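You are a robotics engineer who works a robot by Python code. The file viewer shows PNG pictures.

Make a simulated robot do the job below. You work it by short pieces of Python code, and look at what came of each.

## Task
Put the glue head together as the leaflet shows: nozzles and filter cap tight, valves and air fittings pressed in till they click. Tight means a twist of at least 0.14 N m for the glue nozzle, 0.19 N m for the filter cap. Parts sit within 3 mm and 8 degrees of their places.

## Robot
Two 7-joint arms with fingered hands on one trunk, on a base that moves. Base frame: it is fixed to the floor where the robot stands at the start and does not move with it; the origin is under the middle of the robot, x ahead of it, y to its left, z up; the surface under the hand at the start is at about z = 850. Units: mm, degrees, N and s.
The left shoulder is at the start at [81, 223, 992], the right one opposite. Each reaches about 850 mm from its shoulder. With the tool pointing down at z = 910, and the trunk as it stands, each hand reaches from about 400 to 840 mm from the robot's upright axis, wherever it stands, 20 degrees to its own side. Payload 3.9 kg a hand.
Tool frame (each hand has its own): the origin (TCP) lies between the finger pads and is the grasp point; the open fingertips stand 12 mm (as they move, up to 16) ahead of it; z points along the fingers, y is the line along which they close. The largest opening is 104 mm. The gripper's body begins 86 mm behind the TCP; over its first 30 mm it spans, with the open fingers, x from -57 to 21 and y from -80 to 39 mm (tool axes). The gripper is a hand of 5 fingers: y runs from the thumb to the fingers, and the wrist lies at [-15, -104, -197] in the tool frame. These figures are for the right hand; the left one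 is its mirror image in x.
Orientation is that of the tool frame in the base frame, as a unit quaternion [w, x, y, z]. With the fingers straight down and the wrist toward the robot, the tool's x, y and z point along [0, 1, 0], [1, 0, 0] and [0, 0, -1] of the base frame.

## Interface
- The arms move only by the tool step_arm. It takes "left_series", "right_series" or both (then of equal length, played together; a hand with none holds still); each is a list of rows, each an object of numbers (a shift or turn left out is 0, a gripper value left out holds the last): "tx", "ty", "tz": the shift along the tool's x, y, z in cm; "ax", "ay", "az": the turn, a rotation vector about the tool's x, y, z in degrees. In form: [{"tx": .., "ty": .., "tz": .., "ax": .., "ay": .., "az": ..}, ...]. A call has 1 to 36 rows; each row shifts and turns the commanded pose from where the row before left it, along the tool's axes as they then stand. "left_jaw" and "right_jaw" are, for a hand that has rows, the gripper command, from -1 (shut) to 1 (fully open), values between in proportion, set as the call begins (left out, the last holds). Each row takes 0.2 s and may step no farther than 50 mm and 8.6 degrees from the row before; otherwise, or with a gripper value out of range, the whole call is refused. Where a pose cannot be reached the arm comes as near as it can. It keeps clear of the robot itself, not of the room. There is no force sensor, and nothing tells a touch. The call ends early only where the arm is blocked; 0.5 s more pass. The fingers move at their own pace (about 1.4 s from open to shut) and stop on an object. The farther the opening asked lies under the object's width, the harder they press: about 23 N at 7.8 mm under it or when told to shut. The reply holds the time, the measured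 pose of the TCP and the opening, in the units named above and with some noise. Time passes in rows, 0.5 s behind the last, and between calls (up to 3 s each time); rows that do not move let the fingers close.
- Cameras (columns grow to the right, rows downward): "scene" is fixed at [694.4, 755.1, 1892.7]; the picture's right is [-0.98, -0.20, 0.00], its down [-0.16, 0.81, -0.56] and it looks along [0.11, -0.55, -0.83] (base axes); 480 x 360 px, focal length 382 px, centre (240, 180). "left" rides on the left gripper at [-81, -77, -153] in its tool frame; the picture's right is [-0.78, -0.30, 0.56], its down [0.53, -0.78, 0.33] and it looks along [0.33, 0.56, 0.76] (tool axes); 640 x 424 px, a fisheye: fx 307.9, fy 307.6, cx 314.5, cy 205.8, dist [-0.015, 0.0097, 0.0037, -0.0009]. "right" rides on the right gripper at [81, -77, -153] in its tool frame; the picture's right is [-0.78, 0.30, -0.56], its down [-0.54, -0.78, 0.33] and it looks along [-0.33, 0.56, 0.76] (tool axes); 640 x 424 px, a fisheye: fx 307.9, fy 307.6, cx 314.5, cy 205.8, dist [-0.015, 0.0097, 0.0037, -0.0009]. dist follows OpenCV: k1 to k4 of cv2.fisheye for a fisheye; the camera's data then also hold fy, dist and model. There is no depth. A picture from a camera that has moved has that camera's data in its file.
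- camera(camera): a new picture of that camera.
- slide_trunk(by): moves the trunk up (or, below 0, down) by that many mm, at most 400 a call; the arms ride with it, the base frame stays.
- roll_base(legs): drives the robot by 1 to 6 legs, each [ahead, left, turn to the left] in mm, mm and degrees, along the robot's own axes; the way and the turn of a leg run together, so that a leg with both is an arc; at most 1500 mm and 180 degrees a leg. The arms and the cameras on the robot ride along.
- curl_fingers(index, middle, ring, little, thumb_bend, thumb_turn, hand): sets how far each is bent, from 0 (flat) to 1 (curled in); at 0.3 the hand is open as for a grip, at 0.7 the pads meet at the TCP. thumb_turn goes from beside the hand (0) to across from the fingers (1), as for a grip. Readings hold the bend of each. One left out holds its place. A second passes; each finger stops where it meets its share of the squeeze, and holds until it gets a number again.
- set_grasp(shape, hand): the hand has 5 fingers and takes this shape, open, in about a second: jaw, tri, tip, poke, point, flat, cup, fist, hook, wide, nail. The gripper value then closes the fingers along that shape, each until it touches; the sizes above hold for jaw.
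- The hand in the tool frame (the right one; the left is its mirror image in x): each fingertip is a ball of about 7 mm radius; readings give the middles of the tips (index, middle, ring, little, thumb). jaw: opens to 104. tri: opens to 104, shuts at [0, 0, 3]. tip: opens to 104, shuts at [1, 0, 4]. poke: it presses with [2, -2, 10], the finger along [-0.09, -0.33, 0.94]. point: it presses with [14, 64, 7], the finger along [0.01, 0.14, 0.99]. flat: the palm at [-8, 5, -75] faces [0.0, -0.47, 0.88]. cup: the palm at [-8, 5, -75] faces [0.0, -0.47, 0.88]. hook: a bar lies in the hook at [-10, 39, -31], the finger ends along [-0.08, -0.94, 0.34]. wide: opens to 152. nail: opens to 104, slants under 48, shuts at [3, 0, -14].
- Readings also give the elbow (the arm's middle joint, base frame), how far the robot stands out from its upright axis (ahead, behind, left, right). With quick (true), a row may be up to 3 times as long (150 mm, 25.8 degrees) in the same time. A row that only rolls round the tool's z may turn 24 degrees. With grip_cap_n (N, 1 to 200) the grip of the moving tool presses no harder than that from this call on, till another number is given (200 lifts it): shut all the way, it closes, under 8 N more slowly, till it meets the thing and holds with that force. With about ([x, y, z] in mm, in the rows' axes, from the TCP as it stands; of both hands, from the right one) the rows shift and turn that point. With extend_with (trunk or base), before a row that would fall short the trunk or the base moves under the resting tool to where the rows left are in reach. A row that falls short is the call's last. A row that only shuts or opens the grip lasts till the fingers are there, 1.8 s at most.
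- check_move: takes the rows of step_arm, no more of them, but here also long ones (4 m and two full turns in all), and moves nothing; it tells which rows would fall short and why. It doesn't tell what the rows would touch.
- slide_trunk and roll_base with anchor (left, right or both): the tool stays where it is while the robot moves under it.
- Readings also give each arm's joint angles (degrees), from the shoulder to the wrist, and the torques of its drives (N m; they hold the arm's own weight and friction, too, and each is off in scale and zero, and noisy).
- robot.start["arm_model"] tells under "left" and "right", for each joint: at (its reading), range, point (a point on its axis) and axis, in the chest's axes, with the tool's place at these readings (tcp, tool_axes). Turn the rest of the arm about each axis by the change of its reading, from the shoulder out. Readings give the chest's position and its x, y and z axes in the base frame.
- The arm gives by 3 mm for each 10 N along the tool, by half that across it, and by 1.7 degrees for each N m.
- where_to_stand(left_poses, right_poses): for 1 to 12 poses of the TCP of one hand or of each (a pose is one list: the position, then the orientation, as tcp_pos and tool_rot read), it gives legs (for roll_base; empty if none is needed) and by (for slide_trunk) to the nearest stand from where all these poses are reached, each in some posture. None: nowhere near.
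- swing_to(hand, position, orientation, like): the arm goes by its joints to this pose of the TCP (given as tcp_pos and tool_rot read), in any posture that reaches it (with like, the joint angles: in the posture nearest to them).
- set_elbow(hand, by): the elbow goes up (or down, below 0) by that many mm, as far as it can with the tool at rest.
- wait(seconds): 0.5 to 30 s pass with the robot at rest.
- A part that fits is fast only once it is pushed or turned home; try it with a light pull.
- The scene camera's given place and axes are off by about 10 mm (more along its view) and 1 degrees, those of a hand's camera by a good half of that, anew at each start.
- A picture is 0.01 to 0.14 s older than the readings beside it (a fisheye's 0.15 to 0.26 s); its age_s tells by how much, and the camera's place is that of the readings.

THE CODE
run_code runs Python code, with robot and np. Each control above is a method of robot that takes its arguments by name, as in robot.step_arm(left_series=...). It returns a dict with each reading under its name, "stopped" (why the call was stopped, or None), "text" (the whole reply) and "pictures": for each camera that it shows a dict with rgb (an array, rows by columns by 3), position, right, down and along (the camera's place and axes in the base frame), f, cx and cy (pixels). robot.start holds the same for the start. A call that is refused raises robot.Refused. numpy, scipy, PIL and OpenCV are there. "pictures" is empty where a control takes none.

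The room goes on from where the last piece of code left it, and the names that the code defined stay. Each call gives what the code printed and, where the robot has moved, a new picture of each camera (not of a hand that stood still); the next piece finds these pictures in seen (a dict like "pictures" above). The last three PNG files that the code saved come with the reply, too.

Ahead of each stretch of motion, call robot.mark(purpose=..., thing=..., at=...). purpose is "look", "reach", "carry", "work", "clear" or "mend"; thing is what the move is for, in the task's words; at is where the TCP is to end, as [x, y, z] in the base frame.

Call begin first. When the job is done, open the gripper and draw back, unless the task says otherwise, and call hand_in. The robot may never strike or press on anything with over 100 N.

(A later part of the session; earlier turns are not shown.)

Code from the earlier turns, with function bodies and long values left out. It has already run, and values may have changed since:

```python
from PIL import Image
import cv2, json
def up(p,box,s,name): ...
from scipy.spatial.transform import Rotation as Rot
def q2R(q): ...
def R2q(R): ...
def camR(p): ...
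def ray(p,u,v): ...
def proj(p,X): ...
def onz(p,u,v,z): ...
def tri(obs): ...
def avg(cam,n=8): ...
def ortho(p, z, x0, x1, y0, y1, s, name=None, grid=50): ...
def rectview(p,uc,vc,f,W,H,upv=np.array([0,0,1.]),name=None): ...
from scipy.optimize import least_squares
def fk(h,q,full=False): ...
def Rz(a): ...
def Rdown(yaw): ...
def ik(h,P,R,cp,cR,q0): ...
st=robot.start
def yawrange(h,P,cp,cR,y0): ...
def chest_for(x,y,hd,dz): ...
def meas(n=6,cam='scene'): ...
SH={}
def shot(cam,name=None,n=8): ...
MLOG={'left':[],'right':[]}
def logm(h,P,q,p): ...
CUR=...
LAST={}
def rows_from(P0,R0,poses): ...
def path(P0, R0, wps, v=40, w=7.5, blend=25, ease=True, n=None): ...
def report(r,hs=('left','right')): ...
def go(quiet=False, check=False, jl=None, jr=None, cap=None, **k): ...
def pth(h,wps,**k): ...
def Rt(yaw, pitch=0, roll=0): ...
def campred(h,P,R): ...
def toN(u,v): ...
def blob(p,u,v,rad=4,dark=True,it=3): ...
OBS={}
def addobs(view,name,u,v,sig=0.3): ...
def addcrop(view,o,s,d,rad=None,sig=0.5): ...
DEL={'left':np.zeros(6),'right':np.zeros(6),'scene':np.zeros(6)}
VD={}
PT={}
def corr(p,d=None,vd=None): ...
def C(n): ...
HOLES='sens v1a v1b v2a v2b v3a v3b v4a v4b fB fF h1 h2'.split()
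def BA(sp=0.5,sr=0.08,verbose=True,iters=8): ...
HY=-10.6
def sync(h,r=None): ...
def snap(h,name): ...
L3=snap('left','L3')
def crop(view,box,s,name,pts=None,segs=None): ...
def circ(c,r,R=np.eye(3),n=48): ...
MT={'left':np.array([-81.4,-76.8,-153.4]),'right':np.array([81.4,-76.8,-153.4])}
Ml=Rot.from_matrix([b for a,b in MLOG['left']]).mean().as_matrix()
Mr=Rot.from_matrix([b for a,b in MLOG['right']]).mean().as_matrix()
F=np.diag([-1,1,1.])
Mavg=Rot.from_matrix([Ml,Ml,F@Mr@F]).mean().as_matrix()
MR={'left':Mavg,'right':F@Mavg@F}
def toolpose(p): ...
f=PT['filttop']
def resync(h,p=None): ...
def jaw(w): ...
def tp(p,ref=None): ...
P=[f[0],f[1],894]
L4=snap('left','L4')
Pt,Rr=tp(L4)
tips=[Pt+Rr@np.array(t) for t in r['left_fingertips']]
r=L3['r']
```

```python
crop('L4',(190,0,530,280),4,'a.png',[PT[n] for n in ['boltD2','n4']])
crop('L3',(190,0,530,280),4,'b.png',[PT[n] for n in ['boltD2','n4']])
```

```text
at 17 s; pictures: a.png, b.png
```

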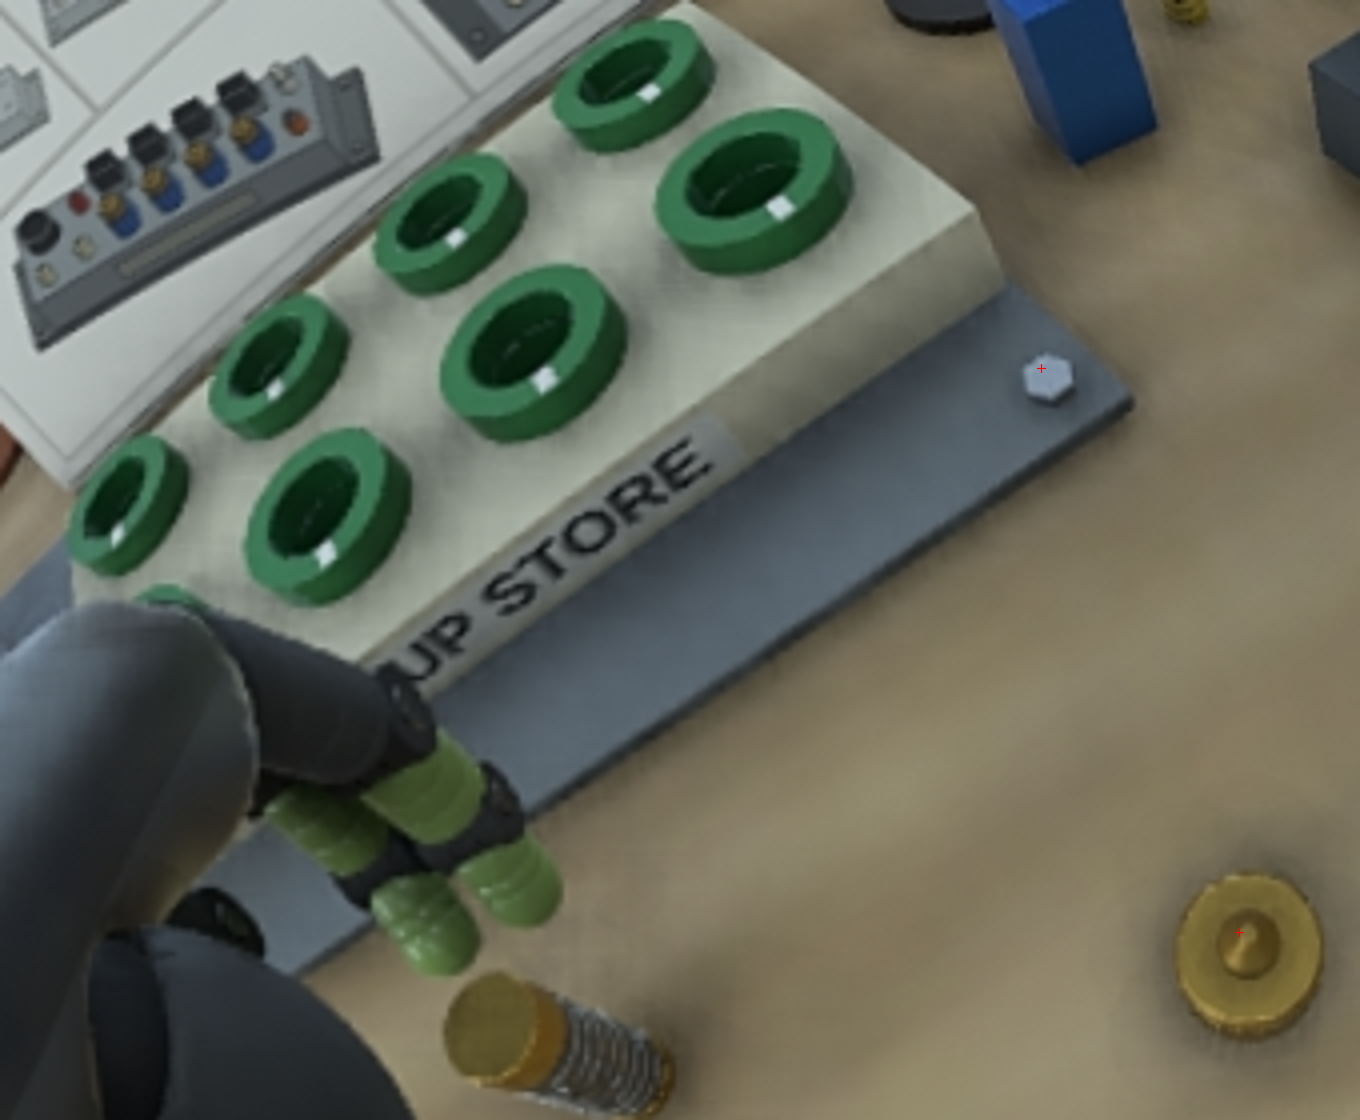

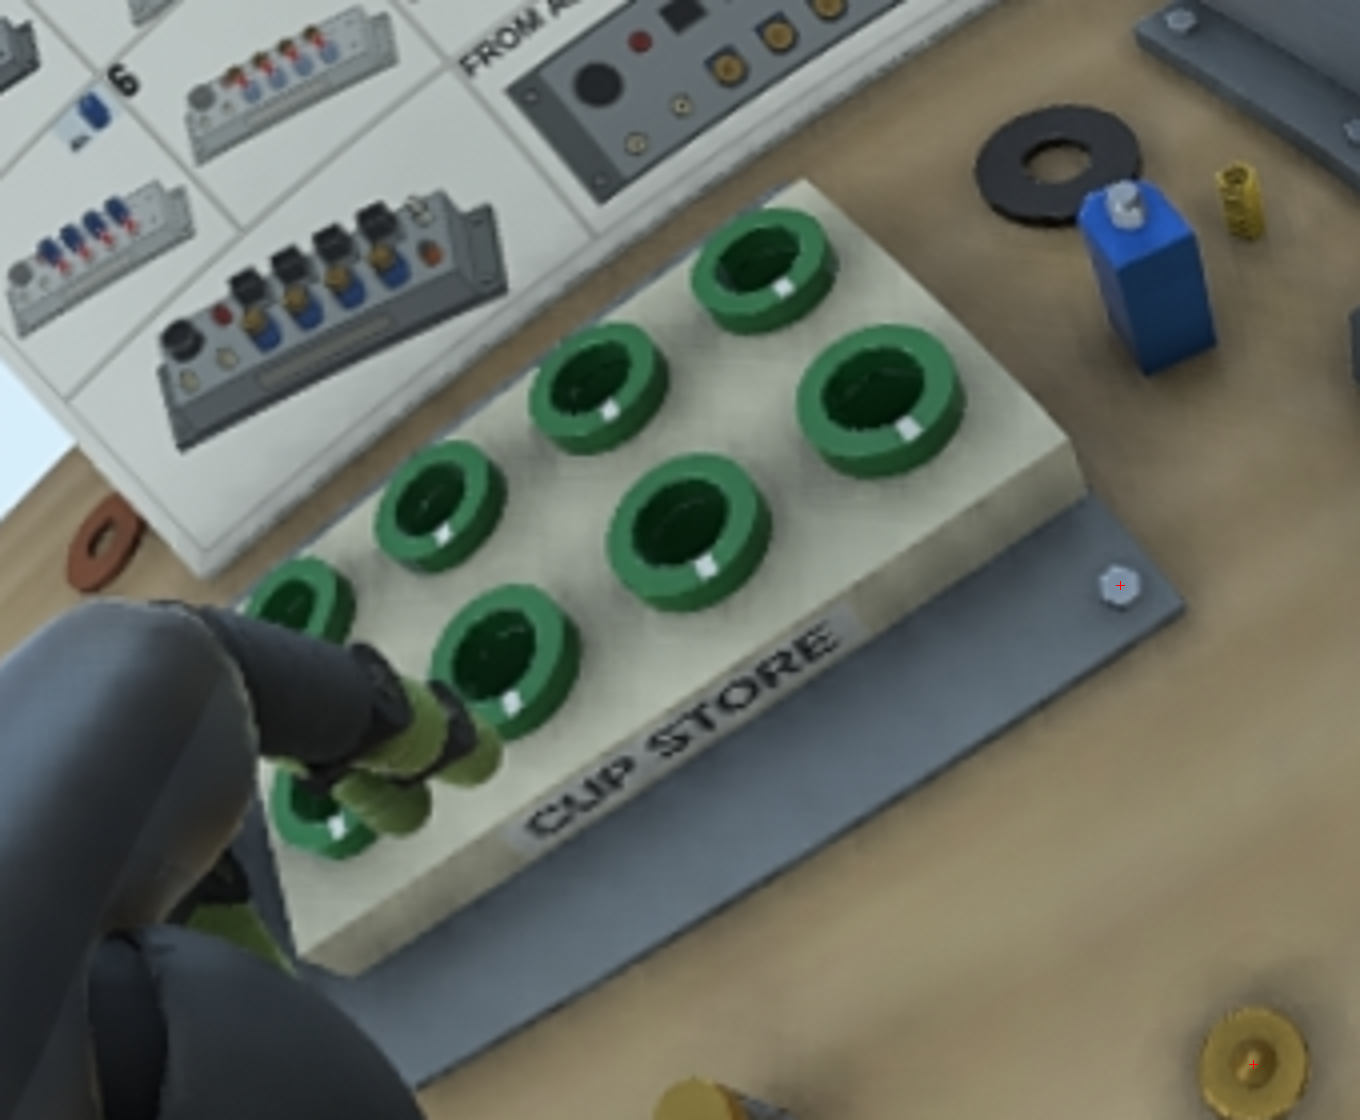

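```python
def addwhite(view,o,s,d):
    for n,(X,Y) in d.items():
        u,v=o[0]+X/s-.5,o[1]+Y/s-.5
        p=dict(rgb=SH[view]['rgb'][:,:,[0,0,2]]); b=blob(p,u,v,5,dark=False); addobs(view,n,*b,0.2)
addwhite('L4',(190,0),4,dict(cb1=(650,92),cb2=(456,237),cb3=(275,389),cf1=(781,207),cf2=(544,380),cf3=(326,553)))
addwhite('L3',(190,0),4,dict(cb1=(784,287),cb2=(610,410),cb3=(443,534),cf1=(908,428),cf2=(706,566),cf3=(511,702)))
addwhite('L2',(460,180),5,dict(cb1=(258,592),cf1=(363,905),cf2=(35,1025)))
addcrop('L4',(190,0),4,dict(boltD2=(1048,376),n4=(1249,944),lc2=(37,231),lr2=(79,202),lo2=(295,123)),sig=0.3)
addcrop('L3',(190,0),4,dict(lc2=(181,340),lr2=(223,314),lo2=(430,252),leafcap=(598,85),leafred=(640,42)),sig=0.3)
addcrop('L2',(220,0),3.5,dict(lc2=(450,873),lr2=(491,862),lo2=(698,856)),sig=0.4)
addcrop('L4',(270,180),6,dict(filttop=(254,460)),sig=0.25)
RD_={'L0':st['left_tcp_pos'],'R0':st['right_tcp_pos'],'L1':[775.5,102.6,1322.3],'R1':[862.1,-401.6,1364.9],'L2':[941.1,472,1066.9],'L3':[788.7,519.8,966.0],'L4':[786,522.3,892]}
for v in RD_: SH[v]['given']=SH[v]['position'].copy()
print('given'); BA(sp=1.5,sr=0.15)
for v in RD_:
    p=SH[v]; R=camR(p)@MR[p['cam']].T; p['position']=np.array(RD_[v])+R@MT[p['cam']]; print(v,(p['position']-p['given']).round(2))
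print('tcp'); BA(sp=1.5,sr=0.15)
```

```text
given
L0 22 rms 0.27 vd [-1.18  0.02 -0.26 -0.01 -0.03 -0.09] []
L1 32 rms 0.17 vd [-0.07  0.19  1.37  0.05 -0.02  0.09] []
L2 13 rms 0.13 vd [ 0.71  0.33 -1.   -0.01  0.09  0.05] []
L3 19 rms 0.08 vd [-1.04 -0.35  0.53 -0.    0.01  0.01] []
L4 12 rms 0.05 vd [ 1.05 -0.13  0.69 -0.07 -0.1  -0.  ] []
R0 31 rms 0.2 vd [ 0.52 -0.64 -0.65 -0.02  0.02  0.01] []
R1 17 rms 0.15 vd [-0.27  0.73 -0.62  0.07  0.05 -0.03] []
S0 31 rms 0.17 vd [ 0.27 -0.13 -0.06  0.03  0.02 -0.03] []
left [-1.54  2.08 -5.67  0.   -0.4  -0.49] +- [2.09 2.16 2.03 0.15 0.15 0.15]
right [-2.76  1.17  4.14 -0.45 -0.48  0.12] +- [2.24 2.22 2.14 0.19 0.17 0.15]
scene [-10.83  -5.12  15.23  -1.43   1.09   0.73] +- [4.85 4.69 3.84 0.24 0.27 0.22]
L0 [ 0.4   0.61 -0.25]
R0 [-1.42 -0.52 -0.15]
L1 [1.83 0.74 0.07]
R1 [-0.93  0.1  -0.82]
L2 [-0.04  1.57 -1.33]
L3 [-1.51 -0.13  0.38]
L4 [ 1.5  -0.03  0.09]
tcp
L0 22 rms 0.27 vd [-1.13 -0.1  -0.1  -0.01 -0.05 -0.1 ] []
L1 32 rms 0.17 vd [-0.61  0.13  1.21  0.05  0.02  0.1 ] []
L2 13 rms 0.13 vd [ 0.59 -0.38 -0.19 -0.03  0.05  0.06] []
L3 19 rms 0.08 vd [ 0.59  0.1  -0.08  0.01  0.01  0.02] []
L4 12 rms 0.05 vd [-0.31  0.21  0.51 -0.06 -0.08 -0.  ] []
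R0 31 rms 0.2 vd [ 0.88 -0.53 -0.84 -0.03  0.02  0.01] []
R1 17 rms 0.15 vd [-0.28  0.7  -0.43  0.08  0.05 -0.02] []
S0 31 rms 0.17 vd [ 0.27 -0.13 -0.08  0.03  0.02 -0.03] []
left [-0.9   1.94 -5.79 -0.06 -0.37 -0.52] +- [2.09 2.16 2.03 0.15 0.15 0.15]
right [-2.6  -0.12  4.86 -0.43 -0.5   0.07] +- [2.24 2.22 2.14 0.19 0.17 0.15]
scene [-10.7   -4.61  16.2   -1.42   1.09   0.66] +- [4.85 4.68 3.84 0.24 0.27 0.22]
at 17 s; pictures: none, as the robot has not moved
```

```python
for v in RD_:
    p=SH[v]; p['position']=0.4*p['given']+0.6*p['position']
BA(sp=0.9,sr=0.1,verbose=['L3','L4'])
def snap(h,name,n=8):
    p=shot(h,name,n); r=LAST['r']; p['r']={k:v for k,v in r.items() if k not in('pictures','text')}
    if h!='scene':
        logm(h,r[h+'_tcp_pos'],r[h+'_tool_rot'],p); p['given']=p['position'].copy()
        R=camR(p)@MR[h].T; p['position']=0.4*p['given']+0.6*(np.array(r[h+'_tcp_pos'])+R@MT[h])
    VD.pop(name,None)
    return p
def toolcam(h):
    p=dict(SH['L0' if h=='left' else 'R0']); p['position']=MT[h].copy(); p['right'],p['down'],p['along']=MR[h].T; return corr(p)
def truetool(cc):
    tc=toolcam(cc['cam']); R=camR(cc)@camR(tc).T; return cc['position']-R@tc['position'],R
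tc=toolcam('left')
Pt,Rr=truetool(C('L4')); print('tool',Pt.round(1),'filter',PT['filttop'].round(1),'in tool',(Rr.T@(PT['filttop']-Pt)).round(1))
print((proj(tc,np.array(SH['L4']['r']['left_fingertips']))+.5-[270,180])*6)
def cropt(view,box,s,name,pts=None,segs=None,balls=True):
    p=SH[view]; h=p['cam']; tc=toolcam(h)
    im=Image.fromarray(p['rgb']).crop(box); im=np.array(im.resize((int(im.width*s),int(im.height*s)),Image.BICUBIC))
    f=lambda X: ((proj(tc,X)+.5-box[:2])*s); segs=list(segs or [])
    if balls:
        for i in (0,1,4):
            c=np.array(p['r'][h+'_fingertips'][i]); a=c-tc['position']; a/=np.linalg.norm(a); e=np.cross(a,[0,0,1]); e/=np.linalg.norm(e)
            segs.append(circ(c,7,np.array([e,np.cross(a,e),a]).T))
    for X in (pts or []):
        u,v=f(X); cv2.drawMarker(im,(int(round(u)),int(round(v))),(255,0,0),cv2.MARKER_CROSS,9,1)
    for S in segs: cv2.polylines(im,[np.round((f(np.array(S))-.5)*16).astype(np.int32)],False,(255,0,255),1,cv2.LINE_AA,4)
    Image.fromarray(im).save(name); return im
cropt('L4',(270,190,380,330),8,'a.png'); cropt('L3',(260,150,380,380),5,'b.png')
```

```text
L3 19 rms 0.08 vd [-0.06 -0.07 -0.06  0.    0.02  0.01] []
L4 12 rms 0.05 vd [ 0.23  0.02  0.41 -0.03 -0.06 -0.  ] []
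left [-0.69  2.76 -6.43 -0.08 -0.39 -0.47] +- [1.87 1.92 1.76 0.11 0.12 0.12]
right [-3.43  0.91  4.76 -0.52 -0.54  0.08] +- [2.08 2.01 1.89 0.16 0.14 0.12]
scene [-10.51  -4.93  16.12  -1.48   1.14   0.69] +- [4.56 4.49 3.14 0.21 0.24 0.18]
tool [785.8 522.2 892.4] filter [784.8 522.8 897.4] in tool [ 0.4 -1.  -5. ]
[[ 289.08036733  228.14749334]
 [ 176.01289017  306.37047524]
 [-255.40871544  519.99668559]
 [-394.390944    560.48017291]
 [ 371.74191457  699.70087691]]
at 17 s; pictures: a.png, b.png
```

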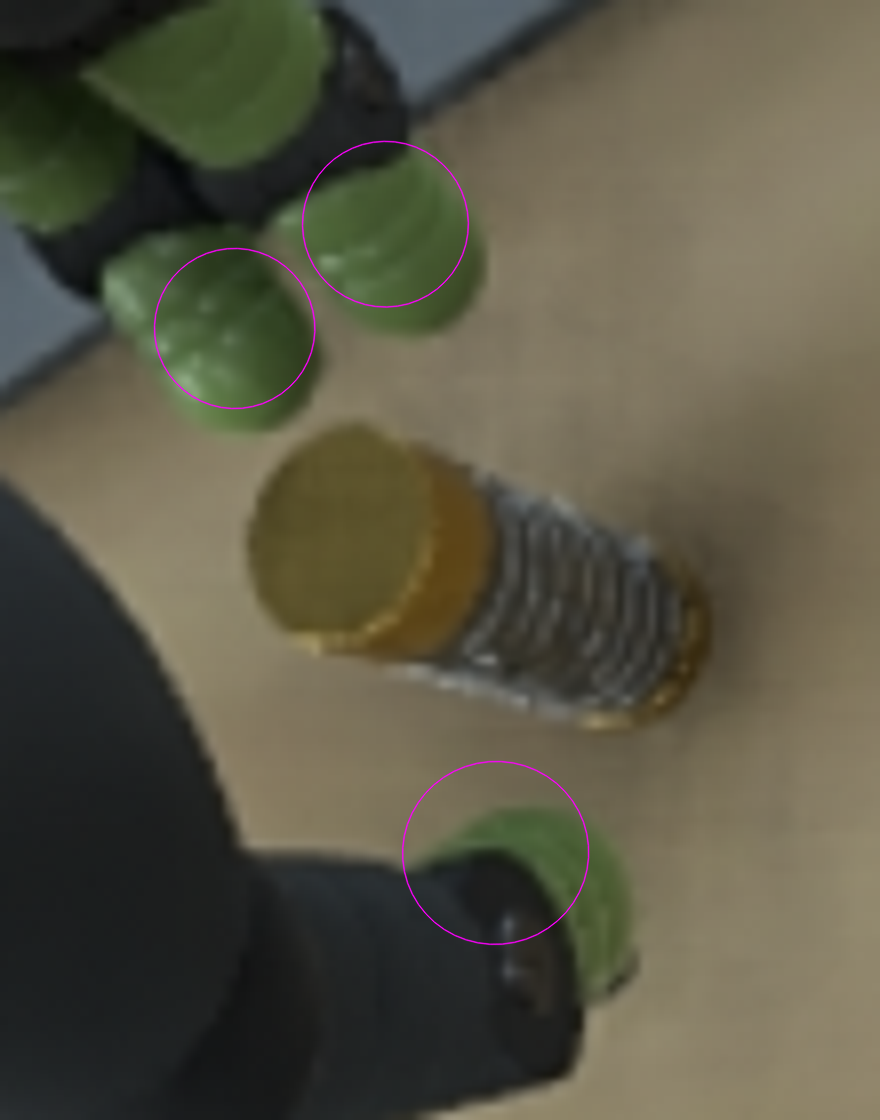

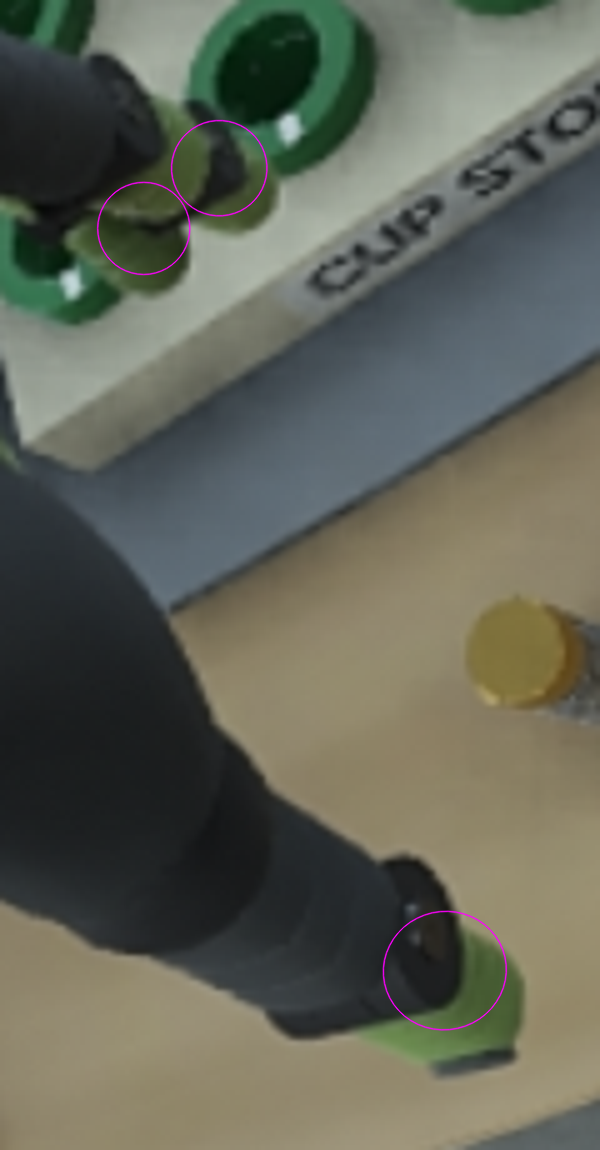

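```python
TOBS=[] # (cam, point in tool frame, u, v, sigma)
def addtip(view,i,o,s,XY,sig=1.0):
    p=SH[view]; h=p['cam']; TOBS.append((h,np.array(p['r'][h+'_fingertips'][i]),o[0]+XY[0]/s-.5,o[1]+XY[1]/s-.5,sig))
addtip('L4',0,(270,190),8,(408,256)); addtip('L4',1,(270,190),8,(245,353)); addtip('L3',0,(260,150),5,(233,187)); addtip('L3',1,(260,150),5,(145,250))
import inspect
def BA(sp=0.9,sr=0.1,verbose=True,iters=7):
    cnt={}
    for v,n in OBS: cnt[n]=cnt.get(n,0)+1
    names=sorted(n for n in cnt if cnt[n]>=2); views=sorted({v for v,n in OBS if n in names})
    for n in names:
        if n not in PT: PT[n]=tri([(C(v),*OBS[(v,nn)][:2]) for v,nn in OBS if nn==n])[0]
    cams=['left','right','scene']; nv=len(views); o=18+6*nv
    x=np.concatenate([DEL[c] for c in cams]+[VD.get(v,np.zeros(6)) for v in views]+[PT[n] for n in names]); N=len(x)
    by={v:np.array([(names.index(n),*OBS[(vv,n)]) for vv,n in OBS if vv==v and n in names]) for v in views}
    hi=[names.index(n) for n in HOLES if n in names]
    pri=np.r_[[4,4,4,.5,.5,.5]*2,[10,10,15,1,1,1],[sp,sp,sp,sr,sr,sr]*nv]
    for it in range(iters):
        H=np.zeros((N,N)); g=np.zeros(N); H[np.arange(o),np.arange(o)]=1/pri**2; g[:o]=x[:o]/pri**2
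        zi=o+3*np.array(hi)+2; M=(np.eye(len(hi))-1/len(hi))/0.03**2; H[np.ix_(zi,zi)]+=M; g[zi]+=M@x[zi]
        E={}; TE=[]
        for h,X,u,v,s in TOBS:
            p=dict(SH['L0' if h=='left' else 'R0']); p['position']=MT[h].copy(); p['right'],p['down'],p['along']=MR[h].T
            idx=np.arange(6)+6*cams.index(h); e0=proj(corr(p,x[idx]),X); e=e0-[u,v]; TE.append(e.round(1).tolist())
            J=np.array([(proj(corr(p,x[idx]+1e-3*np.eye(6)[j]),X)-e0)/1e-3 for j in range(6)]).T
            H[np.ix_(idx,idx)]+=J.T@J/s**2; g[idx]+=J.T@e/s**2
        for i,v in enumerate(views):
            b=by[v]; k=b[:,0].astype(int); ci=cams.index(SH[v]['cam']); idx=np.r_[6*ci:6*ci+6,18+6*i:24+6*i]; X=x[o:].reshape(-1,3)[k]
            f=lambda y,X: proj(corr(SH[v],y[:6],y[6:]),X)
            y=x[idx]; e0=f(y,X); e=e0-b[:,1:3]; E[v]=e
            J=np.zeros((len(k),2,N))
            for j in range(12): J[:,:,idx[j]]=(f(y+1e-3*np.eye(12)[j],X)-e0)/1e-3
            for j in range(3): J[np.arange(len(k)),:,o+3*k+j]=(f(y,X+1e-3*np.eye(3)[j])-e0)/1e-3
            w=1/b[:,3]**2
            if it>2: w=w/np.maximum(1,np.hypot(*e.T)/b[:,3]/2.5)
            J=J.reshape(-1,N); w=np.repeat(w,2); H+=J.T@(J*w[:,None]); g+=J.T@(w*e.ravel())
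        x=x-np.linalg.solve(H+1e-6*np.eye(N),g)
    for i,c in enumerate(cams): DEL[c]=x[6*i:6*i+6]
    for i,v in enumerate(views): VD[v]=x[18+6*i:24+6*i]
    for n,p in zip(names,x[o:].reshape(-1,3)): PT[n]=p
    sd=np.sqrt(np.diag(np.linalg.inv(H+1e-6*np.eye(N))))
    if verbose:
        for v in (views if verbose is True else verbose):
            b=by[v]; e=E[v]; print(v,len(b),'rms',np.sqrt((e**2).mean()).round(2),'vd',VD[v].round(2),[(names[int(k)],ee.round(1).tolist()) for k,ee,s in zip(b[:,0],e,b[:,3]) if np.hypot(*ee)>3*s])
        print('tips',TE)
        for i,c in enumerate(cams): print(c,DEL[c].round(2),'+-',sd[6*i:6*i+6].round(2))
BA()
Pt,Rr=truetool(C('L4')); ft=Rr.T@(PT['filttop']-Pt); print('tool',Pt.round(1),'filter',PT['filttop'].round(1),'in tool',ft.round(1))
def shift(h,d,R=None): return (CUR[h][0]+np.array(d,float),CUR[h][1] if R is None else R)
d=Rr@np.array([ft[0],ft[1],0]); d[2]=2.0
robot.mark(purpose='reach',thing='filter',at=list(CUR['left'][0]+d))
go(left=[shift('left',d)],quiet=True)
r=go(left=[shift('left',[0,0,0])],jl=-1,cap=10); print(r['left_fingertips'])
L5=snap('left','L5')
cropt('L5',(270,190,380,330),8,'a.png')
```

```text
L0 22 rms 0.27 vd [-0.69 -0.2  -0.24 -0.02  0.02 -0.08] []
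L1 32 rms 0.17 vd [-0.4   0.29  0.51  0.05  0.03  0.08] []
L2 13 rms 0.14 vd [ 0.93 -0.14 -0.72 -0.02  0.03  0.02] []
L3 19 rms 0.09 vd [-0.27 -0.03  0.06  0.    0.01  0.01] []
L4 12 rms 0.06 vd [ 0.11  0.08  0.64 -0.03 -0.07  0.  ] []
R0 31 rms 0.2 vd [ 0.51 -0.51 -0.07 -0.05 -0.03  0.01] []
R1 17 rms 0.15 vd [-0.29  0.57 -0.17  0.07  0.05 -0.01] []
S0 31 rms 0.18 vd [ 0.1  -0.06 -0.02  0.01  0.01 -0.01] []
tips [[-1.1, -0.2], [0.5, 0.6], [-1.1, -0.2], [1.4, -0.9]]
left [-1.75  0.31 -6.88 -0.04 -0.43 -0.49] +- [0.58 0.55 1.87 0.11 0.12 0.12]
right [-1.91 -0.55  5.02 -0.48 -0.56  0.1 ] +- [1.83 1.74 1.96 0.16 0.15 0.12]
scene [-11.29  -6.61  15.98  -1.47   1.1    0.71] +- [4.54 4.16 2.7  0.21 0.24 0.18]
tool [785.7 522.3 892.7] filter [786.6 521.9 899.7] in tool [-0.3  1.  -7. ]
left P [786.9 522.5 893.5] err [-1.1  0.  -2.5] rerr [ 0.1 -0.1 -0.3] w 10.6 q [77.2, 99.0, -93.4, 81.1, 115.0, -38.9, -32.6] tq [4.1, 4.84, 6.67, -1.07, 0.34, 0.72, -0.03] elb [404.4, 484.6, 1181.3]
t 19.0 stopped None chest [314.0, -55.9, 1176.5]
[[-9.0, 9.0, 4.0], [8.7, 12.6, 4.2], [24.5, -7.1, -54.6], [35.0, -8.1, -62.6], [0.0, -16.8, 2.7]]
at 19 s; pictures: scene, left, a.png
```

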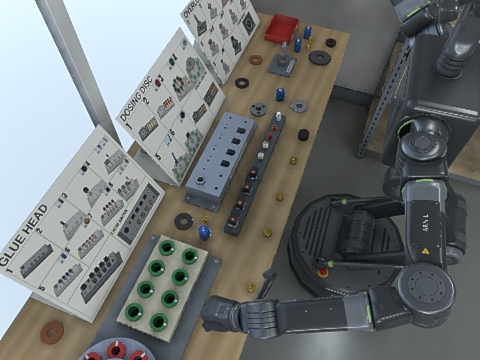

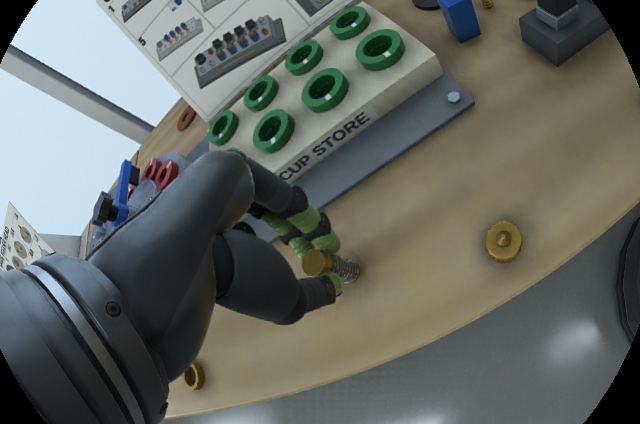

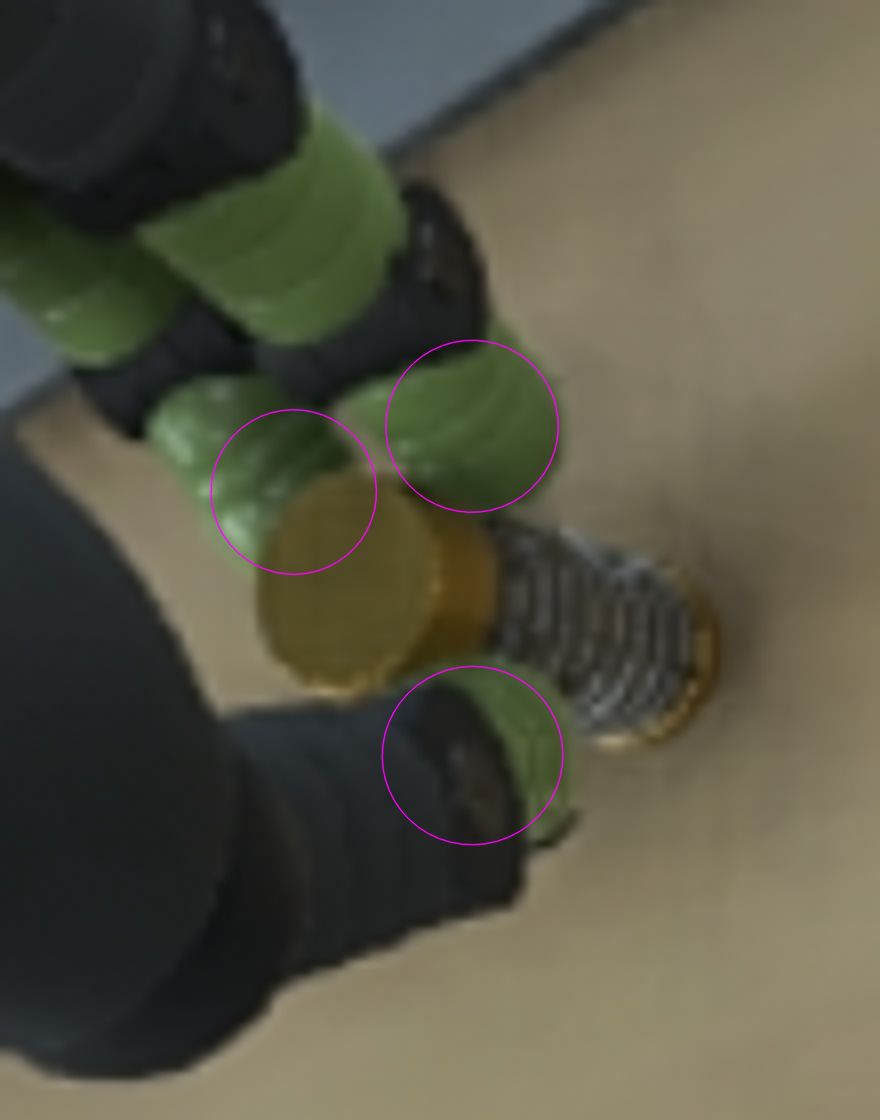

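```python
addcrop('R0',(0,0),4,dict(port=(537,89))); addcrop('L1',(220,220),5,dict(port=(807,152))); addcrop('L0',(280,0),4,dict(port=(227,236))); addcrop('S0',(150,60),4,dict(port=(201,478)))
port,e=tri([(C(v),*OBS[(v,'port')][:2]) for v in ('R0','L1','L0','S0')]); print(port,e,PT['sens'])
hov=np.array([port[0],port[1],port[2]+40+22])
robot.mark(purpose='carry',thing='filter',at=list(hov))
P0=CUR['left'][0]
r=go(left=pth('left',[(P0+[0,0,70],Rt(HY)),([(P0[0]+hov[0])/2,(P0[1]+hov[1])/2,1005],Rt(HY)),(hov+[0,0,25],Rt(HY)),(hov,Rt(HY))],v=30))
print(r['left_fingertips'])
L6=snap('left','L6')
crop('L6',(290,220,420,330),9,'a.png',[port]+[PT[n] for n in HOLES])
```

```text
[930.41981875 147.56963446 914.28937005] [array([ 0.3, -0.3]), array([0.2, 0.4]), array([ 0.2, -0.4]), array([-0. ,  0.3])] [930.23301559 100.87935083 906.52377924]
left P [929.1 146.8 975.7] err [-1.3 -0.8 -0.6] rerr [ 0.2 -0.  -0.3] w 8.6 q [85.3, 58.2, -81.4, 98.5, 62.6, -64.7, 42.7] tq [13.45, 1.84, 7.4, -0.28, -0.43, 0.59, -0.01] elb [614.0, 393.1, 1157.9]
t 23.6 stopped None chest [314.2, -56.9, 1180.1]
[[-9.0, 8.4, 5.1], [8.8, 12.9, 2.8], [25.3, -4.9, -64.8], [36.6, -5.4, -69.9], [0.3, -13.3, 3.1]]
at 24 s; pictures: scene, left, a.png
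```

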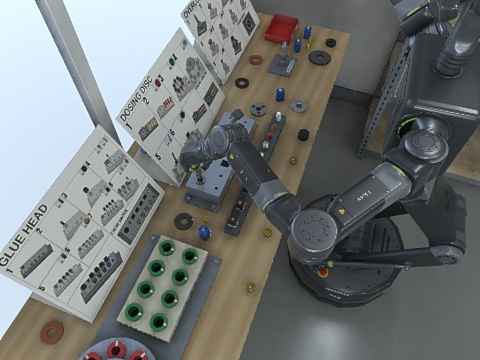

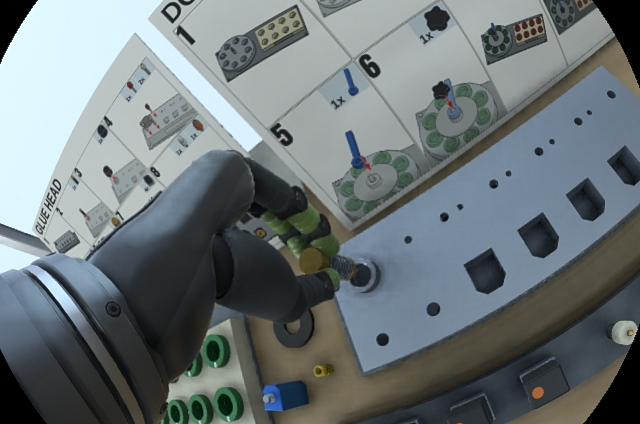

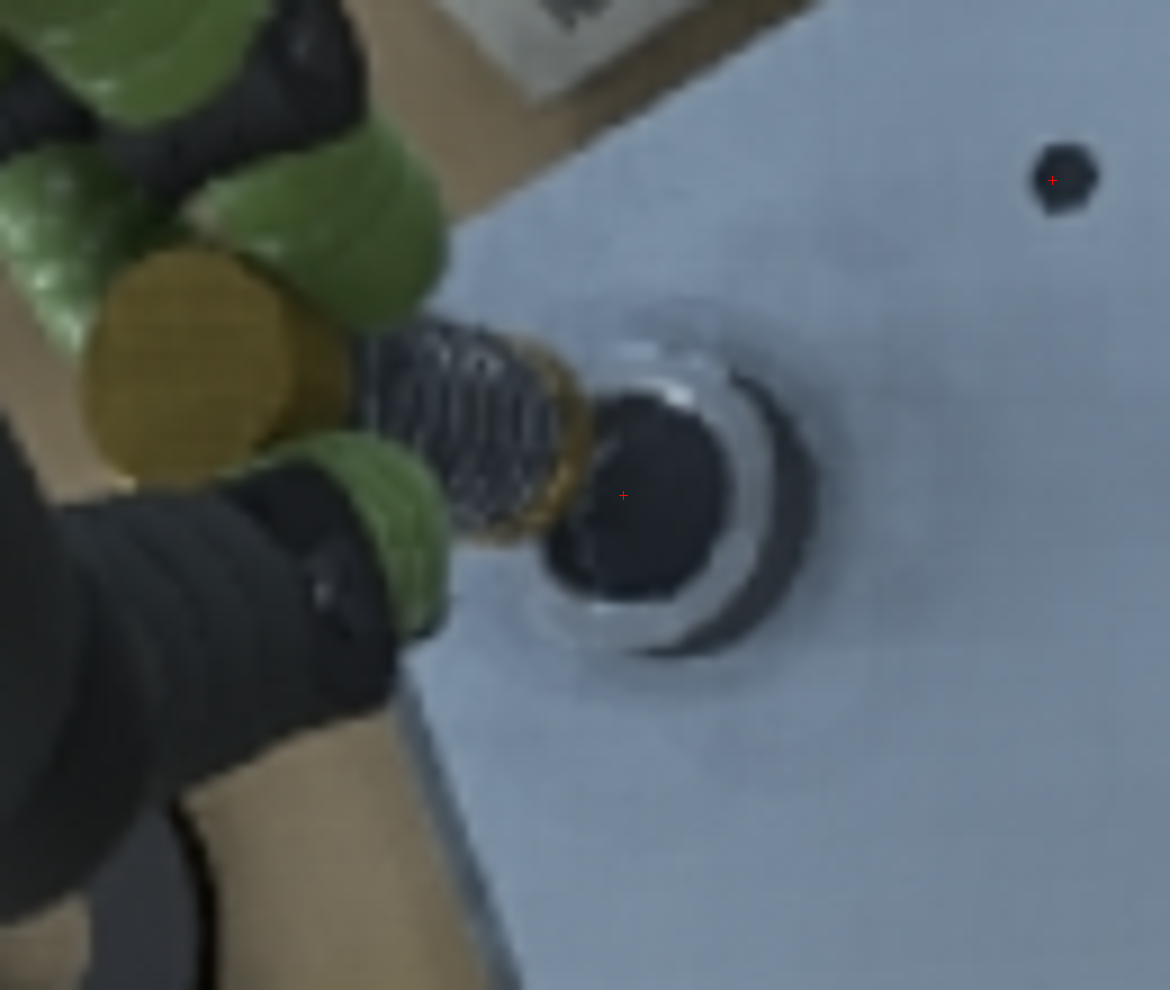

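```python
from scipy.ndimage import map_coordinates, gaussian_filter
HR=dict(sens=3.5,fB=4.3,fF=4.3,h1=4.8,h2=4.8); HR.update({f'v{i}a':3.6 for i in range(1,5)}); HR.update({f'v{i}b':2.4 for i in range(1,5)})
def edgepts(img,uv,nrm,rng,step=0.25):
    t=np.arange(-rng,rng+1e-6,step); S=uv[:,None,:]+nrm[:,None,:]*t[None,:,None]; tg=np.stack([-nrm[:,1],nrm[:,0]],-1)
    v=0
    for o in (-.6,0,.6):
        Q=S+o*tg[:,None,:]; v=v+np.stack([map_coordinates(img[...,c],[Q[...,1],Q[...,0]],order=1,mode='nearest') for c in range(3)],-1)/3
    v=gaussian_filter(v,(0,1.6,0),mode='nearest'); g=np.linalg.norm(np.gradient(v,axis=1),axis=-1)/step
    gw=g*np.exp(-0.5*(t/(rng*0.9))**2); k=np.clip(gw.argmax(1),1,len(t)-2); i=np.arange(len(k))
    a,b,c=g[i,k-1],g[i,k],g[i,k+1]; den=a-2*b+c; d=np.where(den<-1e-6,0.5*(a-c)/np.minimum(den,-1e-6),0)
    ok=(k>1)&(k<len(t)-2)
    return t[k]+np.clip(d,-1,1)*step,b*ok
def efit(p,cc,model,x0,pri,mask=None,rngs=(4,3,2,1.5,1.5),gmin=4,show=None):
    # model(x)-> (points N x3, neighbour points N x3 along the edge)
    img=p['rgb'].astype(float); x0=np.array(x0,float); x=x0.copy(); pri=np.array(pri,float)
    for rng in rngs:
        A,B=model(x); uv=proj(cc,A); tg=proj(cc,B)-uv; tg/=np.linalg.norm(tg,axis=1)[:,None]+1e-12; nrm=np.stack([tg[:,1],-tg[:,0]],-1)
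        d,g=edgepts(img,uv,nrm,rng); w=np.clip(g/ (3*gmin),0,1)*(g>gmin)
        iu=np.round(uv).astype(int); ins=(iu[:,0]>1)&(iu[:,0]<img.shape[1]-2)&(iu[:,1]>1)&(iu[:,1]<img.shape[0]-2); w=w*ins
        if mask is not None: w=w*(~mask[np.clip(iu[:,1],0,img.shape[0]-1),np.clip(iu[:,0],0,img.shape[1]-1)])
        tgt=uv+nrm*d[:,None]
        fun=lambda y: np.r_[w*((proj(cc,model(y)[0])-tgt)*nrm).sum(1)/0.4,(y-x0)/pri]
        def rho(z):
            o=np.empty((3,len(z))); t=1+z; o[0]=np.log(t); o[1]=1/t; o[2]=-1/t**2
            o[0,-len(x0):]=z[-len(x0):]; o[1,-len(x0):]=1; o[2,-len(x0):]=0; return o
        s=least_squares(fun,x,loss=rho,f_scale=max(1,rng/1.2),x_scale=np.minimum(pri,1)); x=s.x
    e=((proj(cc,model(x)[0])-tgt)*nrm).sum(1); good=(w>0)&(np.abs(e)<0.8)
    info=dict(n=int((w>0).sum()),good=int(good.sum()),rms=float(np.sqrt((e[good]**2).mean())) if good.any() else 9,uv=proj(cc,model(x)[0]),tgt=tgt,w=w,gd=good)
    if show: showfit(p,[info],show)
    return x,info
def showfit(p,infos,name,pad=14,extra=None,cc=None,size=900):
    U=np.vstack([i['uv'] for i in infos]); lo=np.floor(U.min(0)-pad).astype(int); hi=np.ceil(U.max(0)+pad).astype(int); s=int(max(1,size/max(hi-lo)))
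    im=Image.fromarray(p['rgb']).crop((*lo,*hi)); im=np.array(im.resize((im.width*s,im.height*s),Image.BICUBIC)).astype(float)
    im=(255*(im/255)**0.75).astype(np.uint8)
    for i in infos:
        for u,w,g in zip(i['uv'],i['w'],i['gd']):
            c=tuple(np.round((u+.5-lo)*s-.5).astype(int).tolist()); cv2.circle(im,c,1,(255,0,255) if g else ((255,255,0) if w>0 else (0,200,255)),-1)
    for S in (extra or []): cv2.polylines(im,[np.round(((proj(cc,np.array(S))+.5-lo)*s-.5)*16).astype(np.int32)],False,(255,0,0),1,cv2.LINE_AA,4)
    Image.fromarray(im).save(name)
def ring(c,r,R=np.eye(3),a0=0,a1=360,n=36):
    t=np.radians(np.linspace(a0,a1,n,endpoint=(a1-a0)<360)); f=lambda t: np.array(c)+np.stack([r*np.cos(t),r*np.sin(t),0*t],-1)@R.T
    return f(t),f(t+0.01)
def seg(a,b,n=10,m=0.1):
    t=np.linspace(m,1-m,n)[:,None]; a=np.array(a,float); b=np.array(b,float); return a+(b-a)*t,a+(b-a)*(t+0.01)
def cat(L): return np.vstack([a for a,b in L]),np.vstack([b for a,b in L])
def tiltR(ax,ay,yaw=0): return Rot.from_rotvec([ax,ay,0],degrees=True).as_matrix()@Rz(yaw)
def cyl(cpos,c,R,r,z0,z1,top=True,bot=True,sides=True,full=True,n=36):
    # cylinder about R[:,2] through c, from z0 (low) to z1 (high)
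    v=R.T@(cpos-c); az=np.degrees(np.arctan2(v[1],v[0])); hw=np.degrees(np.arccos(min(.99,r/np.hypot(v[0],v[1])))); L=[]
    if top: L.append(ring(c+R[:,2]*z1,r,R,n=n) if full else ring(c+R[:,2]*z1,r,R,az+hw,az+360-hw,n//2))
    if bot: L.append(ring(c+R[:,2]*z0,r,R,az-hw,az+hw,n//2))
    if sides:
        for s in (-1,1):
            e=R@np.array([np.cos(np.radians(az+s*hw)),np.sin(np.radians(az+s*hw)),0])*r
            L.append(seg(c+e+R[:,2]*z0,c+e+R[:,2]*z1,max(3,int((z1-z0)/2.5))))
    return L
def handmask(p,fing=True):
    h=p['cam']; rgb=p['rgb'].astype(int); g=(rgb[...,1]>rgb[...,0]*1.12+2)&(rgb[...,1]>rgb[...,2]*1.2)
    m=cv2.dilate(g.astype(np.uint8),np.ones((3,3),np.uint8)); tc=toolcam(h); t=np.array(p['r'][h+'_fingertips'][4])
    a=proj(tc,t+[0,-1,-2]); b=proj(tc,t+[0,-22,-40]); cv2.line(m,tuple(np.round(a).astype(int).tolist()),tuple(np.round(b).astype(int).tolist()),1,27)
    return m>0
def findholes(view,names,mask=None,pre=True,verbose=True):
    p=SH[view]; cc=C(view); out=[]
    for n in names:
        u,v=proj(cc,PT[n]); 
        if not(8<u<632 and 8<v<416): continue
        x,i=efit(p,cc,lambda x: ring(PT[n]+[x[0],x[1],0],HR[n]+x[2],n=24),[0,0,0],[5,5,.4],mask=mask,rngs=(3,2,1.5,1.2))
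        if i['good']>=19: addobs(view,n,*proj(cc,PT[n]+[x[0],x[1],0]),0.1); out.append((n,x.round(2).tolist()))
        else: OBS.pop((view,n),None)
    if verbose: print(out)
findholes('L6',HOLES)
BA(verbose=['L6'])
cc=C('L6')
x,i1=efit(L6,cc,lambda x: cat([ring(x[:3],x[3]),ring(x[:3],x[4])]+cyl(cc['position'],x[:3],np.eye(3),x[4],PT['sens'][2]-x[2],0,top=False,sides=False)),[*port,9.5,14],[3,3,3,1,1],show='a.png'); print(x,i1['good'],i1['n'],PT['sens'])
Pt,Rr=truetool(cc)
filt=lambda x: cat(cyl(cc['position'],x[:3],tiltR(x[3],x[4]),9,0,46))
x2,i2=efit(L6,cc,filt,[*(Pt+Rr@[1.5,0.5,40]),0,0],[3,3,1.5,5,5],mask=handmask(L6),rngs=(6,4,3,2,1.5),show='b.png'); print(x2,i2['good'],i2['n'],Pt,Rr.T@(x2[:3]+tiltR(*x2[3:])[:,2]*36-Pt))
```

```text
[('sens', [-0.68, -0.98, -0.39]), ('v1a', [-0.84, -1.1, 0.0]), ('v1b', [-0.79, -1.15, -0.16]), ('v2a', [-0.79, -0.75, 0.04]), ('v2b', [-0.81, -0.77, -0.11]), ('v3a', [-0.91, -0.64, -0.0]), ('v3b', [-1.02, -0.6, -0.06]), ('v4a', [-0.91, -0.55, 0.06]), ('v4b', [-1.03, -0.39, -0.05]), ('fB', [-1.02, -0.37, -0.17]), ('h1', [-0.56, -0.99, 0.32]), ('h2', [-0.72, -0.96, 0.38])]
L6 12 rms 0.01 vd [ 0.32  0.52  0.27 -0.02 -0.01  0.06] []
tips [[-1.0, -0.2], [0.5, 0.6], [-1.1, -0.2], [1.4, -0.9]]
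left [-1.96  0.36 -6.82 -0.03 -0.38 -0.48] +- [0.53 0.53 1.85 0.1  0.1  0.1 ]
right [-1.8  -0.14  4.84 -0.53 -0.55  0.13] +- [1.75 1.67 1.91 0.15 0.14 0.12]
scene [-11.72  -6.92  15.62  -1.47   1.14   0.74] +- [4.47 4.11 2.64 0.21 0.23 0.18]
[929.48086892 147.19298477 915.94597749   9.76165637  13.85412927] 79 86 [930.07180817 100.46226656 906.34209541]
[933.47097428 149.0931657  933.98890132  -1.57674065  -2.77939732] 42 46 [929.61165    146.75970479 975.93822818] [3.64522566 1.45172156 6.01527881]
at 24 s; pictures: a.png, b.png
```

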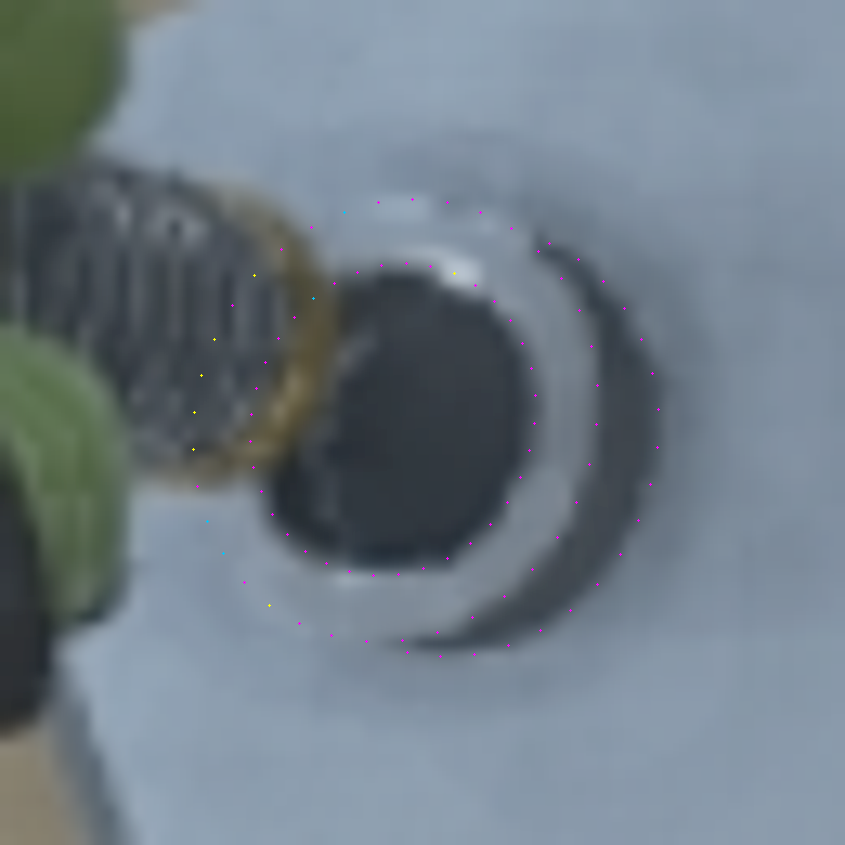

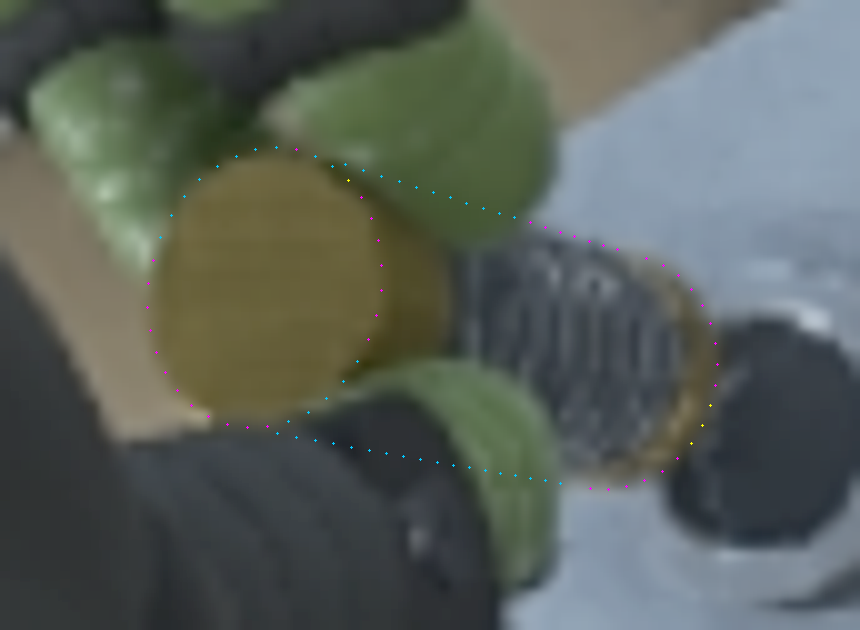

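```python
ft=PT['filttop']; print(ft)
for v in ('L3','L4'):
    c_=C(v)
    x,i=efit(SH[v],c_,lambda x: cat(cyl(c_['position'],np.array([x[0],x[1],ft[2]]),np.eye(3),x[2],-x[3],0)),[ft[0],ft[1],9,46],[2,2,1,3],show='a.png' if v=='L3' else 'b.png'); print(v,x.round(2),i['good'],i['n'])
    Pq,Rq=truetool(c_); print('tool z',Pq)
for n in ['ringL','ringO','ringR','wash','boltD2','n4']: print(n,PT[n].round(1))
```

```text
[786.63870559 521.82970067 899.37365418]
Traceback (most recent call last):
  File "code28", line 5, in <module>
    x,i=efit(SH[v],c_,lambda x: cat(cyl(c_['position'],np.array([x[0],x[1],ft[2]]),np.eye(3),x[2],-x[3],0)),[ft[0],ft[1],9,46],[2,2,1,3],show='a.png' if v=='L3' else 'b.png'); print(v,x.round(2),i['good'],i['n'])
        ~~~~^^^^^^^^^^^^^^^^^^^^^^^^^^^^^^^^^^^^^^^^^^^^^^^^^^^^^^^^^^^^^^^^^^^^^^^^^^^^^^^^^^^^^^^^^^^^^^^^^^^^^^^^^^^^^^^^^^^^^^^^^^^^^^^^^^^^^^^^^^^^^^^^^^^^^^^^^^^^^^^^^^
  File "code27", line 27, in efit
    s=least_squares(fun,x,loss=rho,f_scale=max(1,rng/1.2),x_scale=np.minimum(pri,1)); x=s.x
  File "code27", line 23, in <lambda>
    fun=lambda y: np.r_[w*((proj(cc,model(y)[0])-tgt)*nrm).sum(1)/0.4,(y-x0)/pri]
                            ~~~~~~~~~~~~~~~~~~~~^~~~
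ValueError: operands could not be broadcast together with shapes (92,2) (90,2)
at 24 s; pictures: none, as the robot has not moved
```

```python
def cyl(cpos,c,R,r,z0,z1,top=True,bot=True,sides=True,full=True,n=36,ns=10):
    v=R.T@(cpos-c); az=np.degrees(np.arctan2(v[1],v[0])); hw=np.degrees(np.arccos(min(.99,r/np.hypot(v[0],v[1])))); L=[]
    if top: L.append(ring(c+R[:,2]*z1,r,R,n=n) if full else ring(c+R[:,2]*z1,r,R,az+hw,az+360-hw,n//2))
    if bot: L.append(ring(c+R[:,2]*z0,r,R,az-hw,az+hw,n//2))
    if sides:
        for s in (-1,1):
            e=R@np.array([np.cos(np.radians(az+s*hw)),np.sin(np.radians(az+s*hw)),0])*r
            L.append(seg(c+e+R[:,2]*z0,c+e+R[:,2]*z1,ns))
    return L
for v in ('L3','L4'):
    c_=C(v)
    x,i=efit(SH[v],c_,lambda x: cat(cyl(c_['position'],np.array([x[0],x[1],ft[2]]),np.eye(3),x[2],-x[3],0)),[ft[0],ft[1],9,46],[2,2,1,3],show='a.png' if v=='L3' else 'b.png'); print(v,x.round(2),i['good'],i['n'])
    Pq,Rq=truetool(c_); print('tool z',Pq)
for n in ['ringL','ringO','ringR','wash','boltD2','n4']: print(n,PT[n].round(1))
```

```text
L3 [786.81 521.69   8.7   48.03] 70 74
tool z [788.94682247 519.75731856 965.82152066]
L4 [786.57 521.81   8.75  47.33] 59 74
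tool z [785.60937168 522.16582511 892.54335747]
ringL [958.3 263.  855.8]
ringO [ 858.1 -490.2  854.9]
ringR [ 888.9 -349.1  855.3]
wash [ 662.  -265.2  860.9]
boltD2 [834.  370.6 860.2]
n4 [728.3 426.2 865.8]
at 24 s; pictures: a.png, b.png
```

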